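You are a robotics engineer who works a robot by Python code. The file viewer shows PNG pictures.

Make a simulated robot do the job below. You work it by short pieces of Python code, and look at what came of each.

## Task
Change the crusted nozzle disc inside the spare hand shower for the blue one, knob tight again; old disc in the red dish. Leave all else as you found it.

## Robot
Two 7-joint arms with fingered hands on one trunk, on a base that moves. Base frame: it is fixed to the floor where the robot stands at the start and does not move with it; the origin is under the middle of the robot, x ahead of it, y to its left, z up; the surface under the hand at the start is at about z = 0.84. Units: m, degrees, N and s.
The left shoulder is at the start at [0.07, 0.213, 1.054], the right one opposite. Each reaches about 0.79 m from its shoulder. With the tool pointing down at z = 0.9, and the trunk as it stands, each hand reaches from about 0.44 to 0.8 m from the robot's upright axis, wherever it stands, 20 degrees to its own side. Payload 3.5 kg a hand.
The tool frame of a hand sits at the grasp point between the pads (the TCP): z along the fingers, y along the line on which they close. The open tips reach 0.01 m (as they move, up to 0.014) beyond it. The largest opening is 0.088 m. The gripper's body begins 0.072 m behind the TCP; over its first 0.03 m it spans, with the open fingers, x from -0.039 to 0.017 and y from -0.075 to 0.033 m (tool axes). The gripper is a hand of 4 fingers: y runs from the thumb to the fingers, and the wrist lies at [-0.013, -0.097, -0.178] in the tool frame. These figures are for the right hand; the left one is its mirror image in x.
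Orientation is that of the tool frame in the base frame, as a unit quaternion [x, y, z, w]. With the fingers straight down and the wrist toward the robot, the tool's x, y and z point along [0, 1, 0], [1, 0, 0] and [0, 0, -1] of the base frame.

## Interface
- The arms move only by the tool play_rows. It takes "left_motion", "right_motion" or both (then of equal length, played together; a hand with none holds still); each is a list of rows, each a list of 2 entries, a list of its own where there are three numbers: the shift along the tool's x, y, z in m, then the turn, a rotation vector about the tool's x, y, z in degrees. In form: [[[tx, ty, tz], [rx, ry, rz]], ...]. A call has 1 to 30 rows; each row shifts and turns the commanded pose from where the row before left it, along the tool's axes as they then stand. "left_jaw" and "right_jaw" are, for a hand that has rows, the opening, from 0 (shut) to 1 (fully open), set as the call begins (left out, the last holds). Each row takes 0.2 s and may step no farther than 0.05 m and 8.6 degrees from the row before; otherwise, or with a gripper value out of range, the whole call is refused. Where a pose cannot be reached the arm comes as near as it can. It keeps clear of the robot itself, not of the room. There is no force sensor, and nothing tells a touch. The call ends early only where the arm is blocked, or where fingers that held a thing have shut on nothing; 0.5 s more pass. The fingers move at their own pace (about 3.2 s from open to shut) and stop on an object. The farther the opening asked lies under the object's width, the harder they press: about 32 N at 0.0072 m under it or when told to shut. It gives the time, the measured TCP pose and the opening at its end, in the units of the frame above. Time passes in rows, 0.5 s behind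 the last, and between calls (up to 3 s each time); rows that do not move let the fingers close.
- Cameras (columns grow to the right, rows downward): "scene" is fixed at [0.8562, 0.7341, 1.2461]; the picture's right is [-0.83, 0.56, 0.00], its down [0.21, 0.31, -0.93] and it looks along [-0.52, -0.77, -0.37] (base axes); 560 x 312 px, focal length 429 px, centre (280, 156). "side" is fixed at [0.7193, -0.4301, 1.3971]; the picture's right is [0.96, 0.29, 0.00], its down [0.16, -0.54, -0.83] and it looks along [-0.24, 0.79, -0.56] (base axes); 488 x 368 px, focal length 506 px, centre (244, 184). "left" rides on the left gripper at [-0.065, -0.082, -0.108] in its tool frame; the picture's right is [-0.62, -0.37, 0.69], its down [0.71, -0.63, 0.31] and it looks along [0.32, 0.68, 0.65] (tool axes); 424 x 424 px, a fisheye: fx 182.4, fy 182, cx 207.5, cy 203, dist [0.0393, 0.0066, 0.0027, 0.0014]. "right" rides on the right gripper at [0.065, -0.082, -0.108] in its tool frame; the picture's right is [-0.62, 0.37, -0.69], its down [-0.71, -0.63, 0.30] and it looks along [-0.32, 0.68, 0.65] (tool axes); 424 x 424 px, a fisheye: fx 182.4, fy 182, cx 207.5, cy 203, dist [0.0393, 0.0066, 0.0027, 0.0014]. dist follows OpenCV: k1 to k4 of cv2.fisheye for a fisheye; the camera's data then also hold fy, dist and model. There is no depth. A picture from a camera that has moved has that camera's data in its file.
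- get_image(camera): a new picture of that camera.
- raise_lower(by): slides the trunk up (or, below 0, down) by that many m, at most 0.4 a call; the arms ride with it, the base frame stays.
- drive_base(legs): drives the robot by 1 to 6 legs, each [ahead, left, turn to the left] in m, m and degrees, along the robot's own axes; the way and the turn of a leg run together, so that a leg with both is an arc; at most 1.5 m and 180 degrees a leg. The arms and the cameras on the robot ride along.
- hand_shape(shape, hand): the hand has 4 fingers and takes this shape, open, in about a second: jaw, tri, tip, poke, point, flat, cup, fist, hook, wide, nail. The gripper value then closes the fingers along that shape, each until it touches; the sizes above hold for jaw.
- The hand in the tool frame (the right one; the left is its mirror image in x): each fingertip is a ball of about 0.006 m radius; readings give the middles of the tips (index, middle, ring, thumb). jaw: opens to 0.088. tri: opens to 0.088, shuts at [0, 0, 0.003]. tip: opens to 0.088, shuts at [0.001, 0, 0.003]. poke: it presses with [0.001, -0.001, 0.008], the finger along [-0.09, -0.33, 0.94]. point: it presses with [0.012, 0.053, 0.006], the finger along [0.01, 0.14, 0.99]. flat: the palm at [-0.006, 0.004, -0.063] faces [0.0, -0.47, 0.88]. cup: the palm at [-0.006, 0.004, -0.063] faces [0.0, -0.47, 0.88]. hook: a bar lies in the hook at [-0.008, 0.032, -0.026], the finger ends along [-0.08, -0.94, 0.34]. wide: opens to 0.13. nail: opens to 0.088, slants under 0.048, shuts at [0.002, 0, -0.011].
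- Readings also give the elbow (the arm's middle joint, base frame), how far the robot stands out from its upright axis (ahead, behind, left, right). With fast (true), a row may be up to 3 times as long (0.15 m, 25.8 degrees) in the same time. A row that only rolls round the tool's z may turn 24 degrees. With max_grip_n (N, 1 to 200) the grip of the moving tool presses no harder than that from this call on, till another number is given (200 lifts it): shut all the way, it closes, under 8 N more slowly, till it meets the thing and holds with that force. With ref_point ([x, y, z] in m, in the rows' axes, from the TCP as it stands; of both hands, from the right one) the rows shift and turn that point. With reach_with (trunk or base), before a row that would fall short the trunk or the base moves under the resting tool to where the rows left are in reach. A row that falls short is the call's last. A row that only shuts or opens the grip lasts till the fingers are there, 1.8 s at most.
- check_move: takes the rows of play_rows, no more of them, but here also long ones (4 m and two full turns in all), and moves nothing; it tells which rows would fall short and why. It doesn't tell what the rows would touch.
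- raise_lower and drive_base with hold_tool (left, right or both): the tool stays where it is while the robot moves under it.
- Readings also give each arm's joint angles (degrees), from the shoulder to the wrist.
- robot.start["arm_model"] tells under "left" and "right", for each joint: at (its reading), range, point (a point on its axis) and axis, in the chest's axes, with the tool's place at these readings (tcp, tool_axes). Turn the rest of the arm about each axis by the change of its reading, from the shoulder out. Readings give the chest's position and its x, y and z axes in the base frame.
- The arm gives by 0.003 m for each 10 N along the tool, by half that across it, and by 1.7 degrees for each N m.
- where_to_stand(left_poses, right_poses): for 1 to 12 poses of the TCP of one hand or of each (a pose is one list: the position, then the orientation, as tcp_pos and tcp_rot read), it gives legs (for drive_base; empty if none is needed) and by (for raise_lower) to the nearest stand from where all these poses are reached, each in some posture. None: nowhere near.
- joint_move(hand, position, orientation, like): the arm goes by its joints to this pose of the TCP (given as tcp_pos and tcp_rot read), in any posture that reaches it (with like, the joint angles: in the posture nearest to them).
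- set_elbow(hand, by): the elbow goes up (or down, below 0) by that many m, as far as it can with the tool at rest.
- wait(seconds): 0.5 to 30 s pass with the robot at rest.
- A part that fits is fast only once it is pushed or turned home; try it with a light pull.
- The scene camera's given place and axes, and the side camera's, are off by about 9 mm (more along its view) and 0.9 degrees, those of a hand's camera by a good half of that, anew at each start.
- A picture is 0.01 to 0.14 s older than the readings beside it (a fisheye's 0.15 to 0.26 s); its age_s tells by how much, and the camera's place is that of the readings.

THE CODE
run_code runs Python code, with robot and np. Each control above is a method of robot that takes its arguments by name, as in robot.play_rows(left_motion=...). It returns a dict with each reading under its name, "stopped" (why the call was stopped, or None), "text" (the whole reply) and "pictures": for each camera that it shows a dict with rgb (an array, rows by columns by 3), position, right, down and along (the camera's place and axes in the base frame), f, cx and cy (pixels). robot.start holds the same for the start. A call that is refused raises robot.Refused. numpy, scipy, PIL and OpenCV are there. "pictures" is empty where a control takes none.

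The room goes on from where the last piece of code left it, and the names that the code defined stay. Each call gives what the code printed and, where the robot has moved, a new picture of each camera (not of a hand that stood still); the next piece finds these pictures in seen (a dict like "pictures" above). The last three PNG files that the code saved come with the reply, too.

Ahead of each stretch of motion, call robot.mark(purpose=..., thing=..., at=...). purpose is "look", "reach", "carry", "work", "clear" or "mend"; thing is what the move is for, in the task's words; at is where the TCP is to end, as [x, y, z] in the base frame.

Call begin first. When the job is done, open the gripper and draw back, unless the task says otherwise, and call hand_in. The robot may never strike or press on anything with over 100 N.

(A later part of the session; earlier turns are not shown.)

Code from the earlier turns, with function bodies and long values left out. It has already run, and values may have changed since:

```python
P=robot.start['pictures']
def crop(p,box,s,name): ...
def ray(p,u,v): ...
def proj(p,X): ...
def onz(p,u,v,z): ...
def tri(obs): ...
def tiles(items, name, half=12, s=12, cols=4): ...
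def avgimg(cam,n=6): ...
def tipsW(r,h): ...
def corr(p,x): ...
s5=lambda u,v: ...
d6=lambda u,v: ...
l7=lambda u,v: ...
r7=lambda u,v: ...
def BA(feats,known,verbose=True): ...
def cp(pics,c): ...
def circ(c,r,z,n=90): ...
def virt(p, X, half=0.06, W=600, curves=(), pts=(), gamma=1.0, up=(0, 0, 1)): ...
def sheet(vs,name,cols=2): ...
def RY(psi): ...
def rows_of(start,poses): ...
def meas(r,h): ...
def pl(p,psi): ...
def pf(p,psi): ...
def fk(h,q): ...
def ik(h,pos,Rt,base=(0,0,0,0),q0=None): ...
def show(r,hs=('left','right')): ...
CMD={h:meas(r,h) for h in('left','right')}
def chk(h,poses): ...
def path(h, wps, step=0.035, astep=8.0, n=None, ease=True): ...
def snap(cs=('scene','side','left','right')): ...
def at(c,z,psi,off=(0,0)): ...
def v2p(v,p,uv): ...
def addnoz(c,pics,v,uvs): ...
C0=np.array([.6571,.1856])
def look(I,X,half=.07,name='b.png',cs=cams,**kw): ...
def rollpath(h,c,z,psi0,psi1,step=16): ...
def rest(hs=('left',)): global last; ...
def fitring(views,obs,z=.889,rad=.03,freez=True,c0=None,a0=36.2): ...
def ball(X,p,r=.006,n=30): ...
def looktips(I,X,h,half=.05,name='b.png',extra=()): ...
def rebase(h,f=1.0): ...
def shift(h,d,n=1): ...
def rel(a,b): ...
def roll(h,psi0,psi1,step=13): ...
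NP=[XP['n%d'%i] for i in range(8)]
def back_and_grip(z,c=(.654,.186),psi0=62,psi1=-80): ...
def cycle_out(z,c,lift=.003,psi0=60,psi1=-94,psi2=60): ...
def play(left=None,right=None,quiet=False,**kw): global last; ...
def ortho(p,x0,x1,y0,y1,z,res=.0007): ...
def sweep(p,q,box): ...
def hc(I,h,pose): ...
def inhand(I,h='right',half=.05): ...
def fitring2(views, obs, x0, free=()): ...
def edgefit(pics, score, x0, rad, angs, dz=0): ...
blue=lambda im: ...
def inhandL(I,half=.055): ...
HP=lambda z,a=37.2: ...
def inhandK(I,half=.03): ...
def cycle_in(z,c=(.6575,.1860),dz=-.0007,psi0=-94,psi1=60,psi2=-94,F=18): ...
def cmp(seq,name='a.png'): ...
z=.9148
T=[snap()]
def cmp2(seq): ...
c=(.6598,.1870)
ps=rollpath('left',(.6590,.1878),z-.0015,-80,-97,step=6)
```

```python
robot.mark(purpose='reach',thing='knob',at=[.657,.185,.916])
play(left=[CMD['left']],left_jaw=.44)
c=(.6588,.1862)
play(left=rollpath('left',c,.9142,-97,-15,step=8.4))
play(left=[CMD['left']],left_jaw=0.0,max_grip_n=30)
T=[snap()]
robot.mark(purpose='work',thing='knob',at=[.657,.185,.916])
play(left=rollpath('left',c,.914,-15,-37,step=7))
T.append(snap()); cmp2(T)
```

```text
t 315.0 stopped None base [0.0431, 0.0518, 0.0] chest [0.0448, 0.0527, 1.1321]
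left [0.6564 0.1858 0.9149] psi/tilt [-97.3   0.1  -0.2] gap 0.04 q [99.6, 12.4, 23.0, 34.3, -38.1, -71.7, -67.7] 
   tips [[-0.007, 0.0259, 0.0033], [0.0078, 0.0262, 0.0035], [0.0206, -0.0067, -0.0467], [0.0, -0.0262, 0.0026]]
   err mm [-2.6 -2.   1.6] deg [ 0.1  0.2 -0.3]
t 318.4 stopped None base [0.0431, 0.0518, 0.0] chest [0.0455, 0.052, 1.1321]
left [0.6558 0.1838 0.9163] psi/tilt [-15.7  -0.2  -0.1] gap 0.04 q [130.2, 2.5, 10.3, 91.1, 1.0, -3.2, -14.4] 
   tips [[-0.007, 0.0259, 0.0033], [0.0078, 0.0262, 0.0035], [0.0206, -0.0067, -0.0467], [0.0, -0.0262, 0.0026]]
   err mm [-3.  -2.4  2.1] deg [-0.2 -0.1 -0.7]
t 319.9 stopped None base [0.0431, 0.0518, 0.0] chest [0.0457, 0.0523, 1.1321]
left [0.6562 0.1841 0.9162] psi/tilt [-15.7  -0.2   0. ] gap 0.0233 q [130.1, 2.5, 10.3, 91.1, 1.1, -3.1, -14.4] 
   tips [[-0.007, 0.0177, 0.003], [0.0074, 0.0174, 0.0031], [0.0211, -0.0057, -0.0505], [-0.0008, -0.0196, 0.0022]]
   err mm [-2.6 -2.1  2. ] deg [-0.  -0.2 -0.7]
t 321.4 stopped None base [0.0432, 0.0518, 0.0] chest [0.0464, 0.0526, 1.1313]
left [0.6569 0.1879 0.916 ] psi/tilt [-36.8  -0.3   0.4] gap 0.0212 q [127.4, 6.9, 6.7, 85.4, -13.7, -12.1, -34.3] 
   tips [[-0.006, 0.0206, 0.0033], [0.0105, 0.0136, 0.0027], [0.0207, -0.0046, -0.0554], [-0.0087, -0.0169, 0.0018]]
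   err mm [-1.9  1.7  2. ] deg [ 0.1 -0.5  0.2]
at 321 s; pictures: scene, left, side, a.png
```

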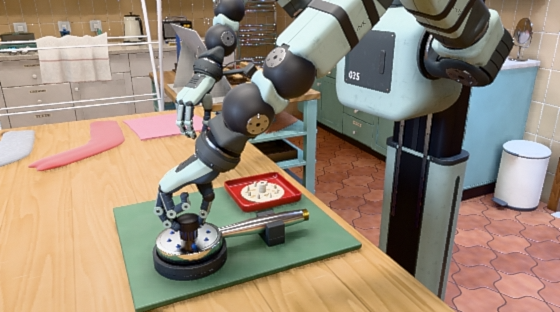

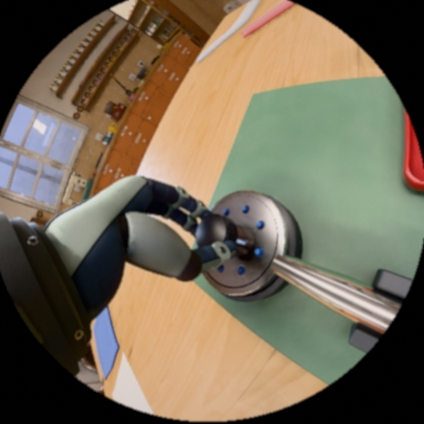

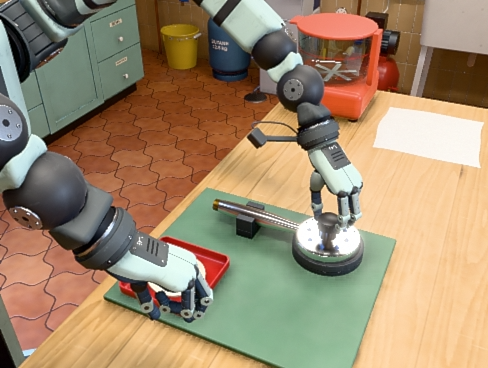

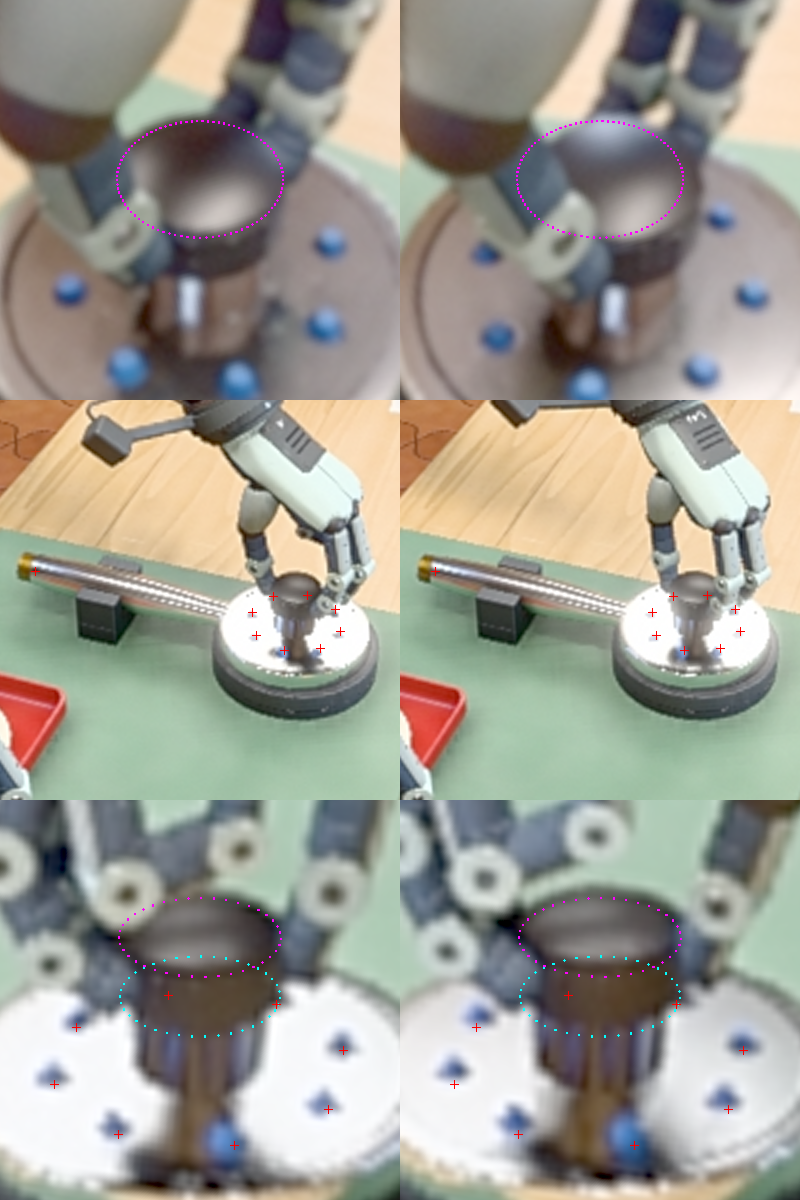

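```python
robot.mark(purpose='clear',thing='knob',at=[.55,.35,1.0])
play(left=[CMD['left']],left_jaw=.55)
p0,R_=CMD['left']
ps=path('left',[([p0[0],p0[1],.945],R_),([p0[0]-.02,p0[1]+.03,.975],RY(-30)),([.53,.37,1.01],RY(-10))],step=.03)
print(chk('left',ps))
play(left=ps,right=[CMD['right']]*len(ps),left_jaw=1.0,right_jaw=1.0)
IF=snap()
V=look(IF,[*C0,.89],half=.065,pts=NP,curves=[circ(C0,.016,.9195,40),circ(C0,.016,.906,40)])
sheet([virt(cp(I,c),[.56,.14,.87],.2) for c in('scene','side') for I in (P,IF)],'a.png')
```

```text
t 322.9 stopped None base [0.043, 0.0517, 0.0] chest [0.0453, 0.053, 1.1323]
left [0.655 0.185 0.916] psi/tilt [-37.4   0.2   0.1] gap 0.0489 q [127.1, 6.8, 6.8, 85.1, -14.1, -13.0, -34.5] 
   tips [[-0.0078, 0.0315, 0.003], [0.008, 0.0311, 0.004], [0.0216, -0.0064, -0.0466], [-0.0009, -0.0314, 0.0016]]
   err mm [-3.8 -1.2  2. ] deg [ 0.2  0.1 -0.4]
every row is in reach
t 325.5 stopped None base [0.0431, 0.0518, 0.0] chest [0.0449, 0.0525, 1.1306]
left [0.528  0.3682 1.0117] psi/tilt [-10.7  -0.   -0.2] gap 0.0823 q [163.9, 20.3, -16.0, 118.1, -7.0, -9.1, -33.3] 
   tips [[-0.0074, 0.0499, 0.0027], [0.0066, 0.0492, 0.0034], [0.0216, -0.0064, -0.0466], [-0.0003, -0.0497, 0.0007]]
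right [ 0.5183 -0.0847  0.9598] psi/tilt [20.4 -0.1 -0.2] gap 0.0813 q [148.4, 22.3, 23.8, 126.0, 18.9, 8.6, -23.6] 
   tips [[0.0077, 0.0506, 0.0023], [-0.0076, 0.0486, 0.004], [-0.0215, -0.0057, -0.0472], [-0.0001, -0.0495, 0.001]]
   err mm [-2.  -1.8  1.7] deg [-0.2  0.  -0.7]
   err mm [-1.7  0.3 -0.2] deg [-0.1 -0.2  0.4]
at 326 s; pictures: scene, right, left, side, b.png, a.png
```

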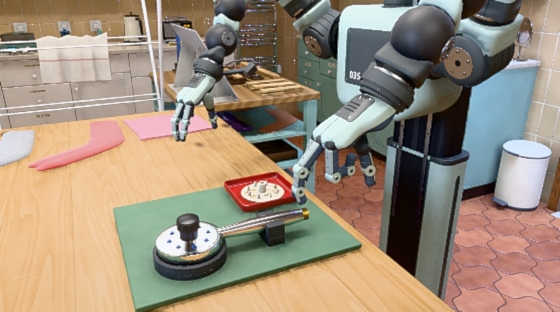

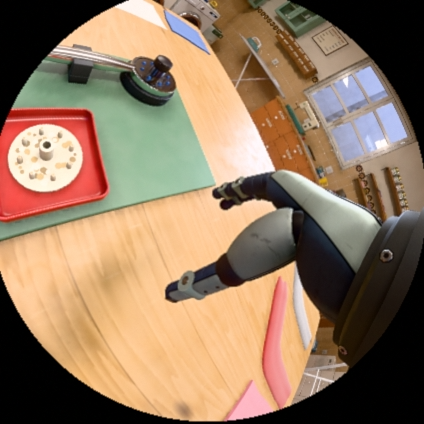

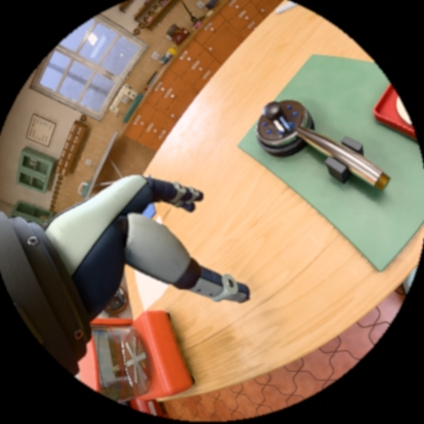

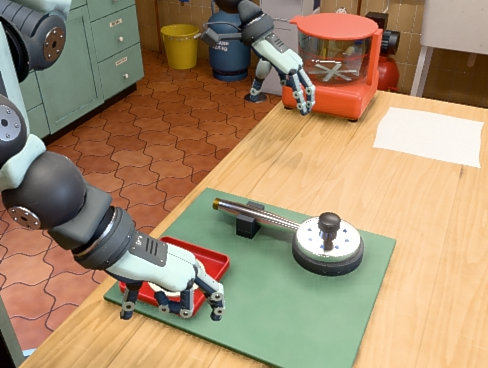

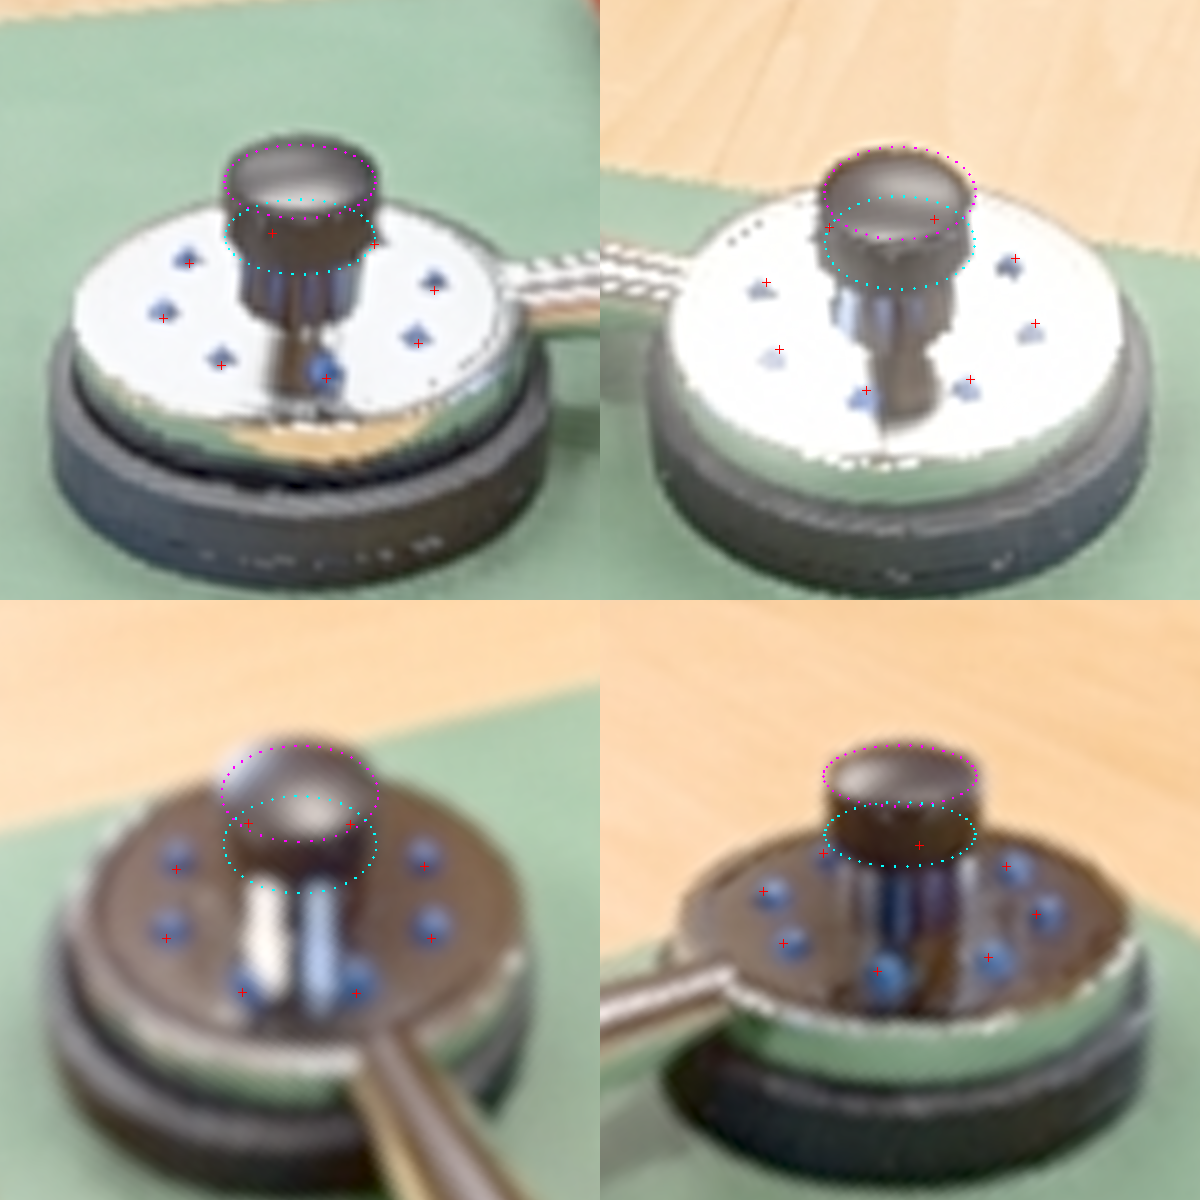

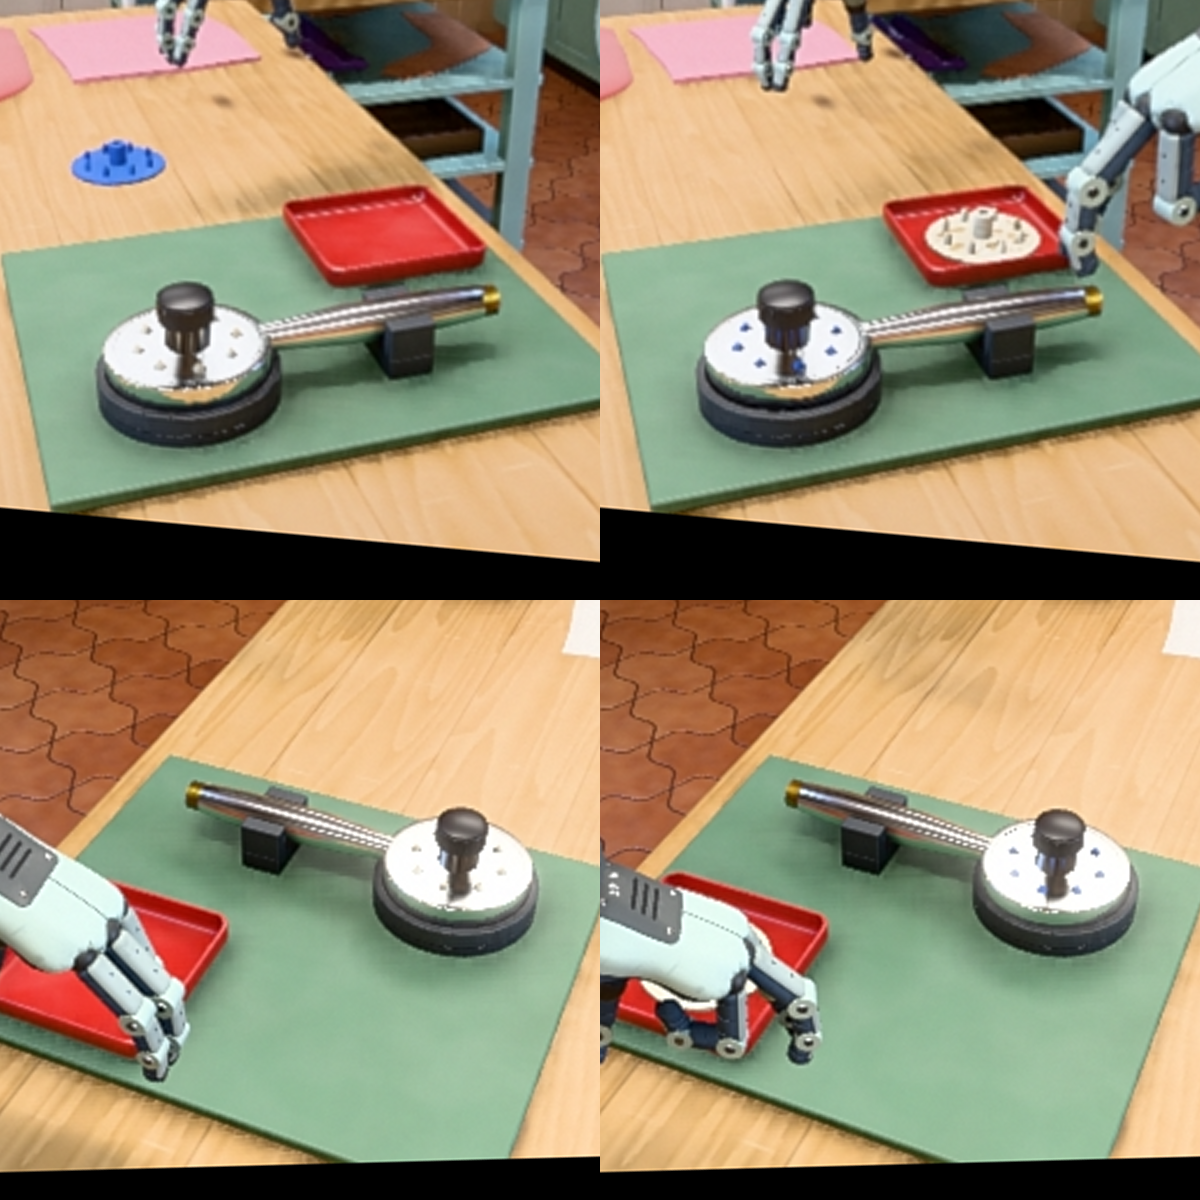

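Request:
hand_in()

```text
Handed in.
```

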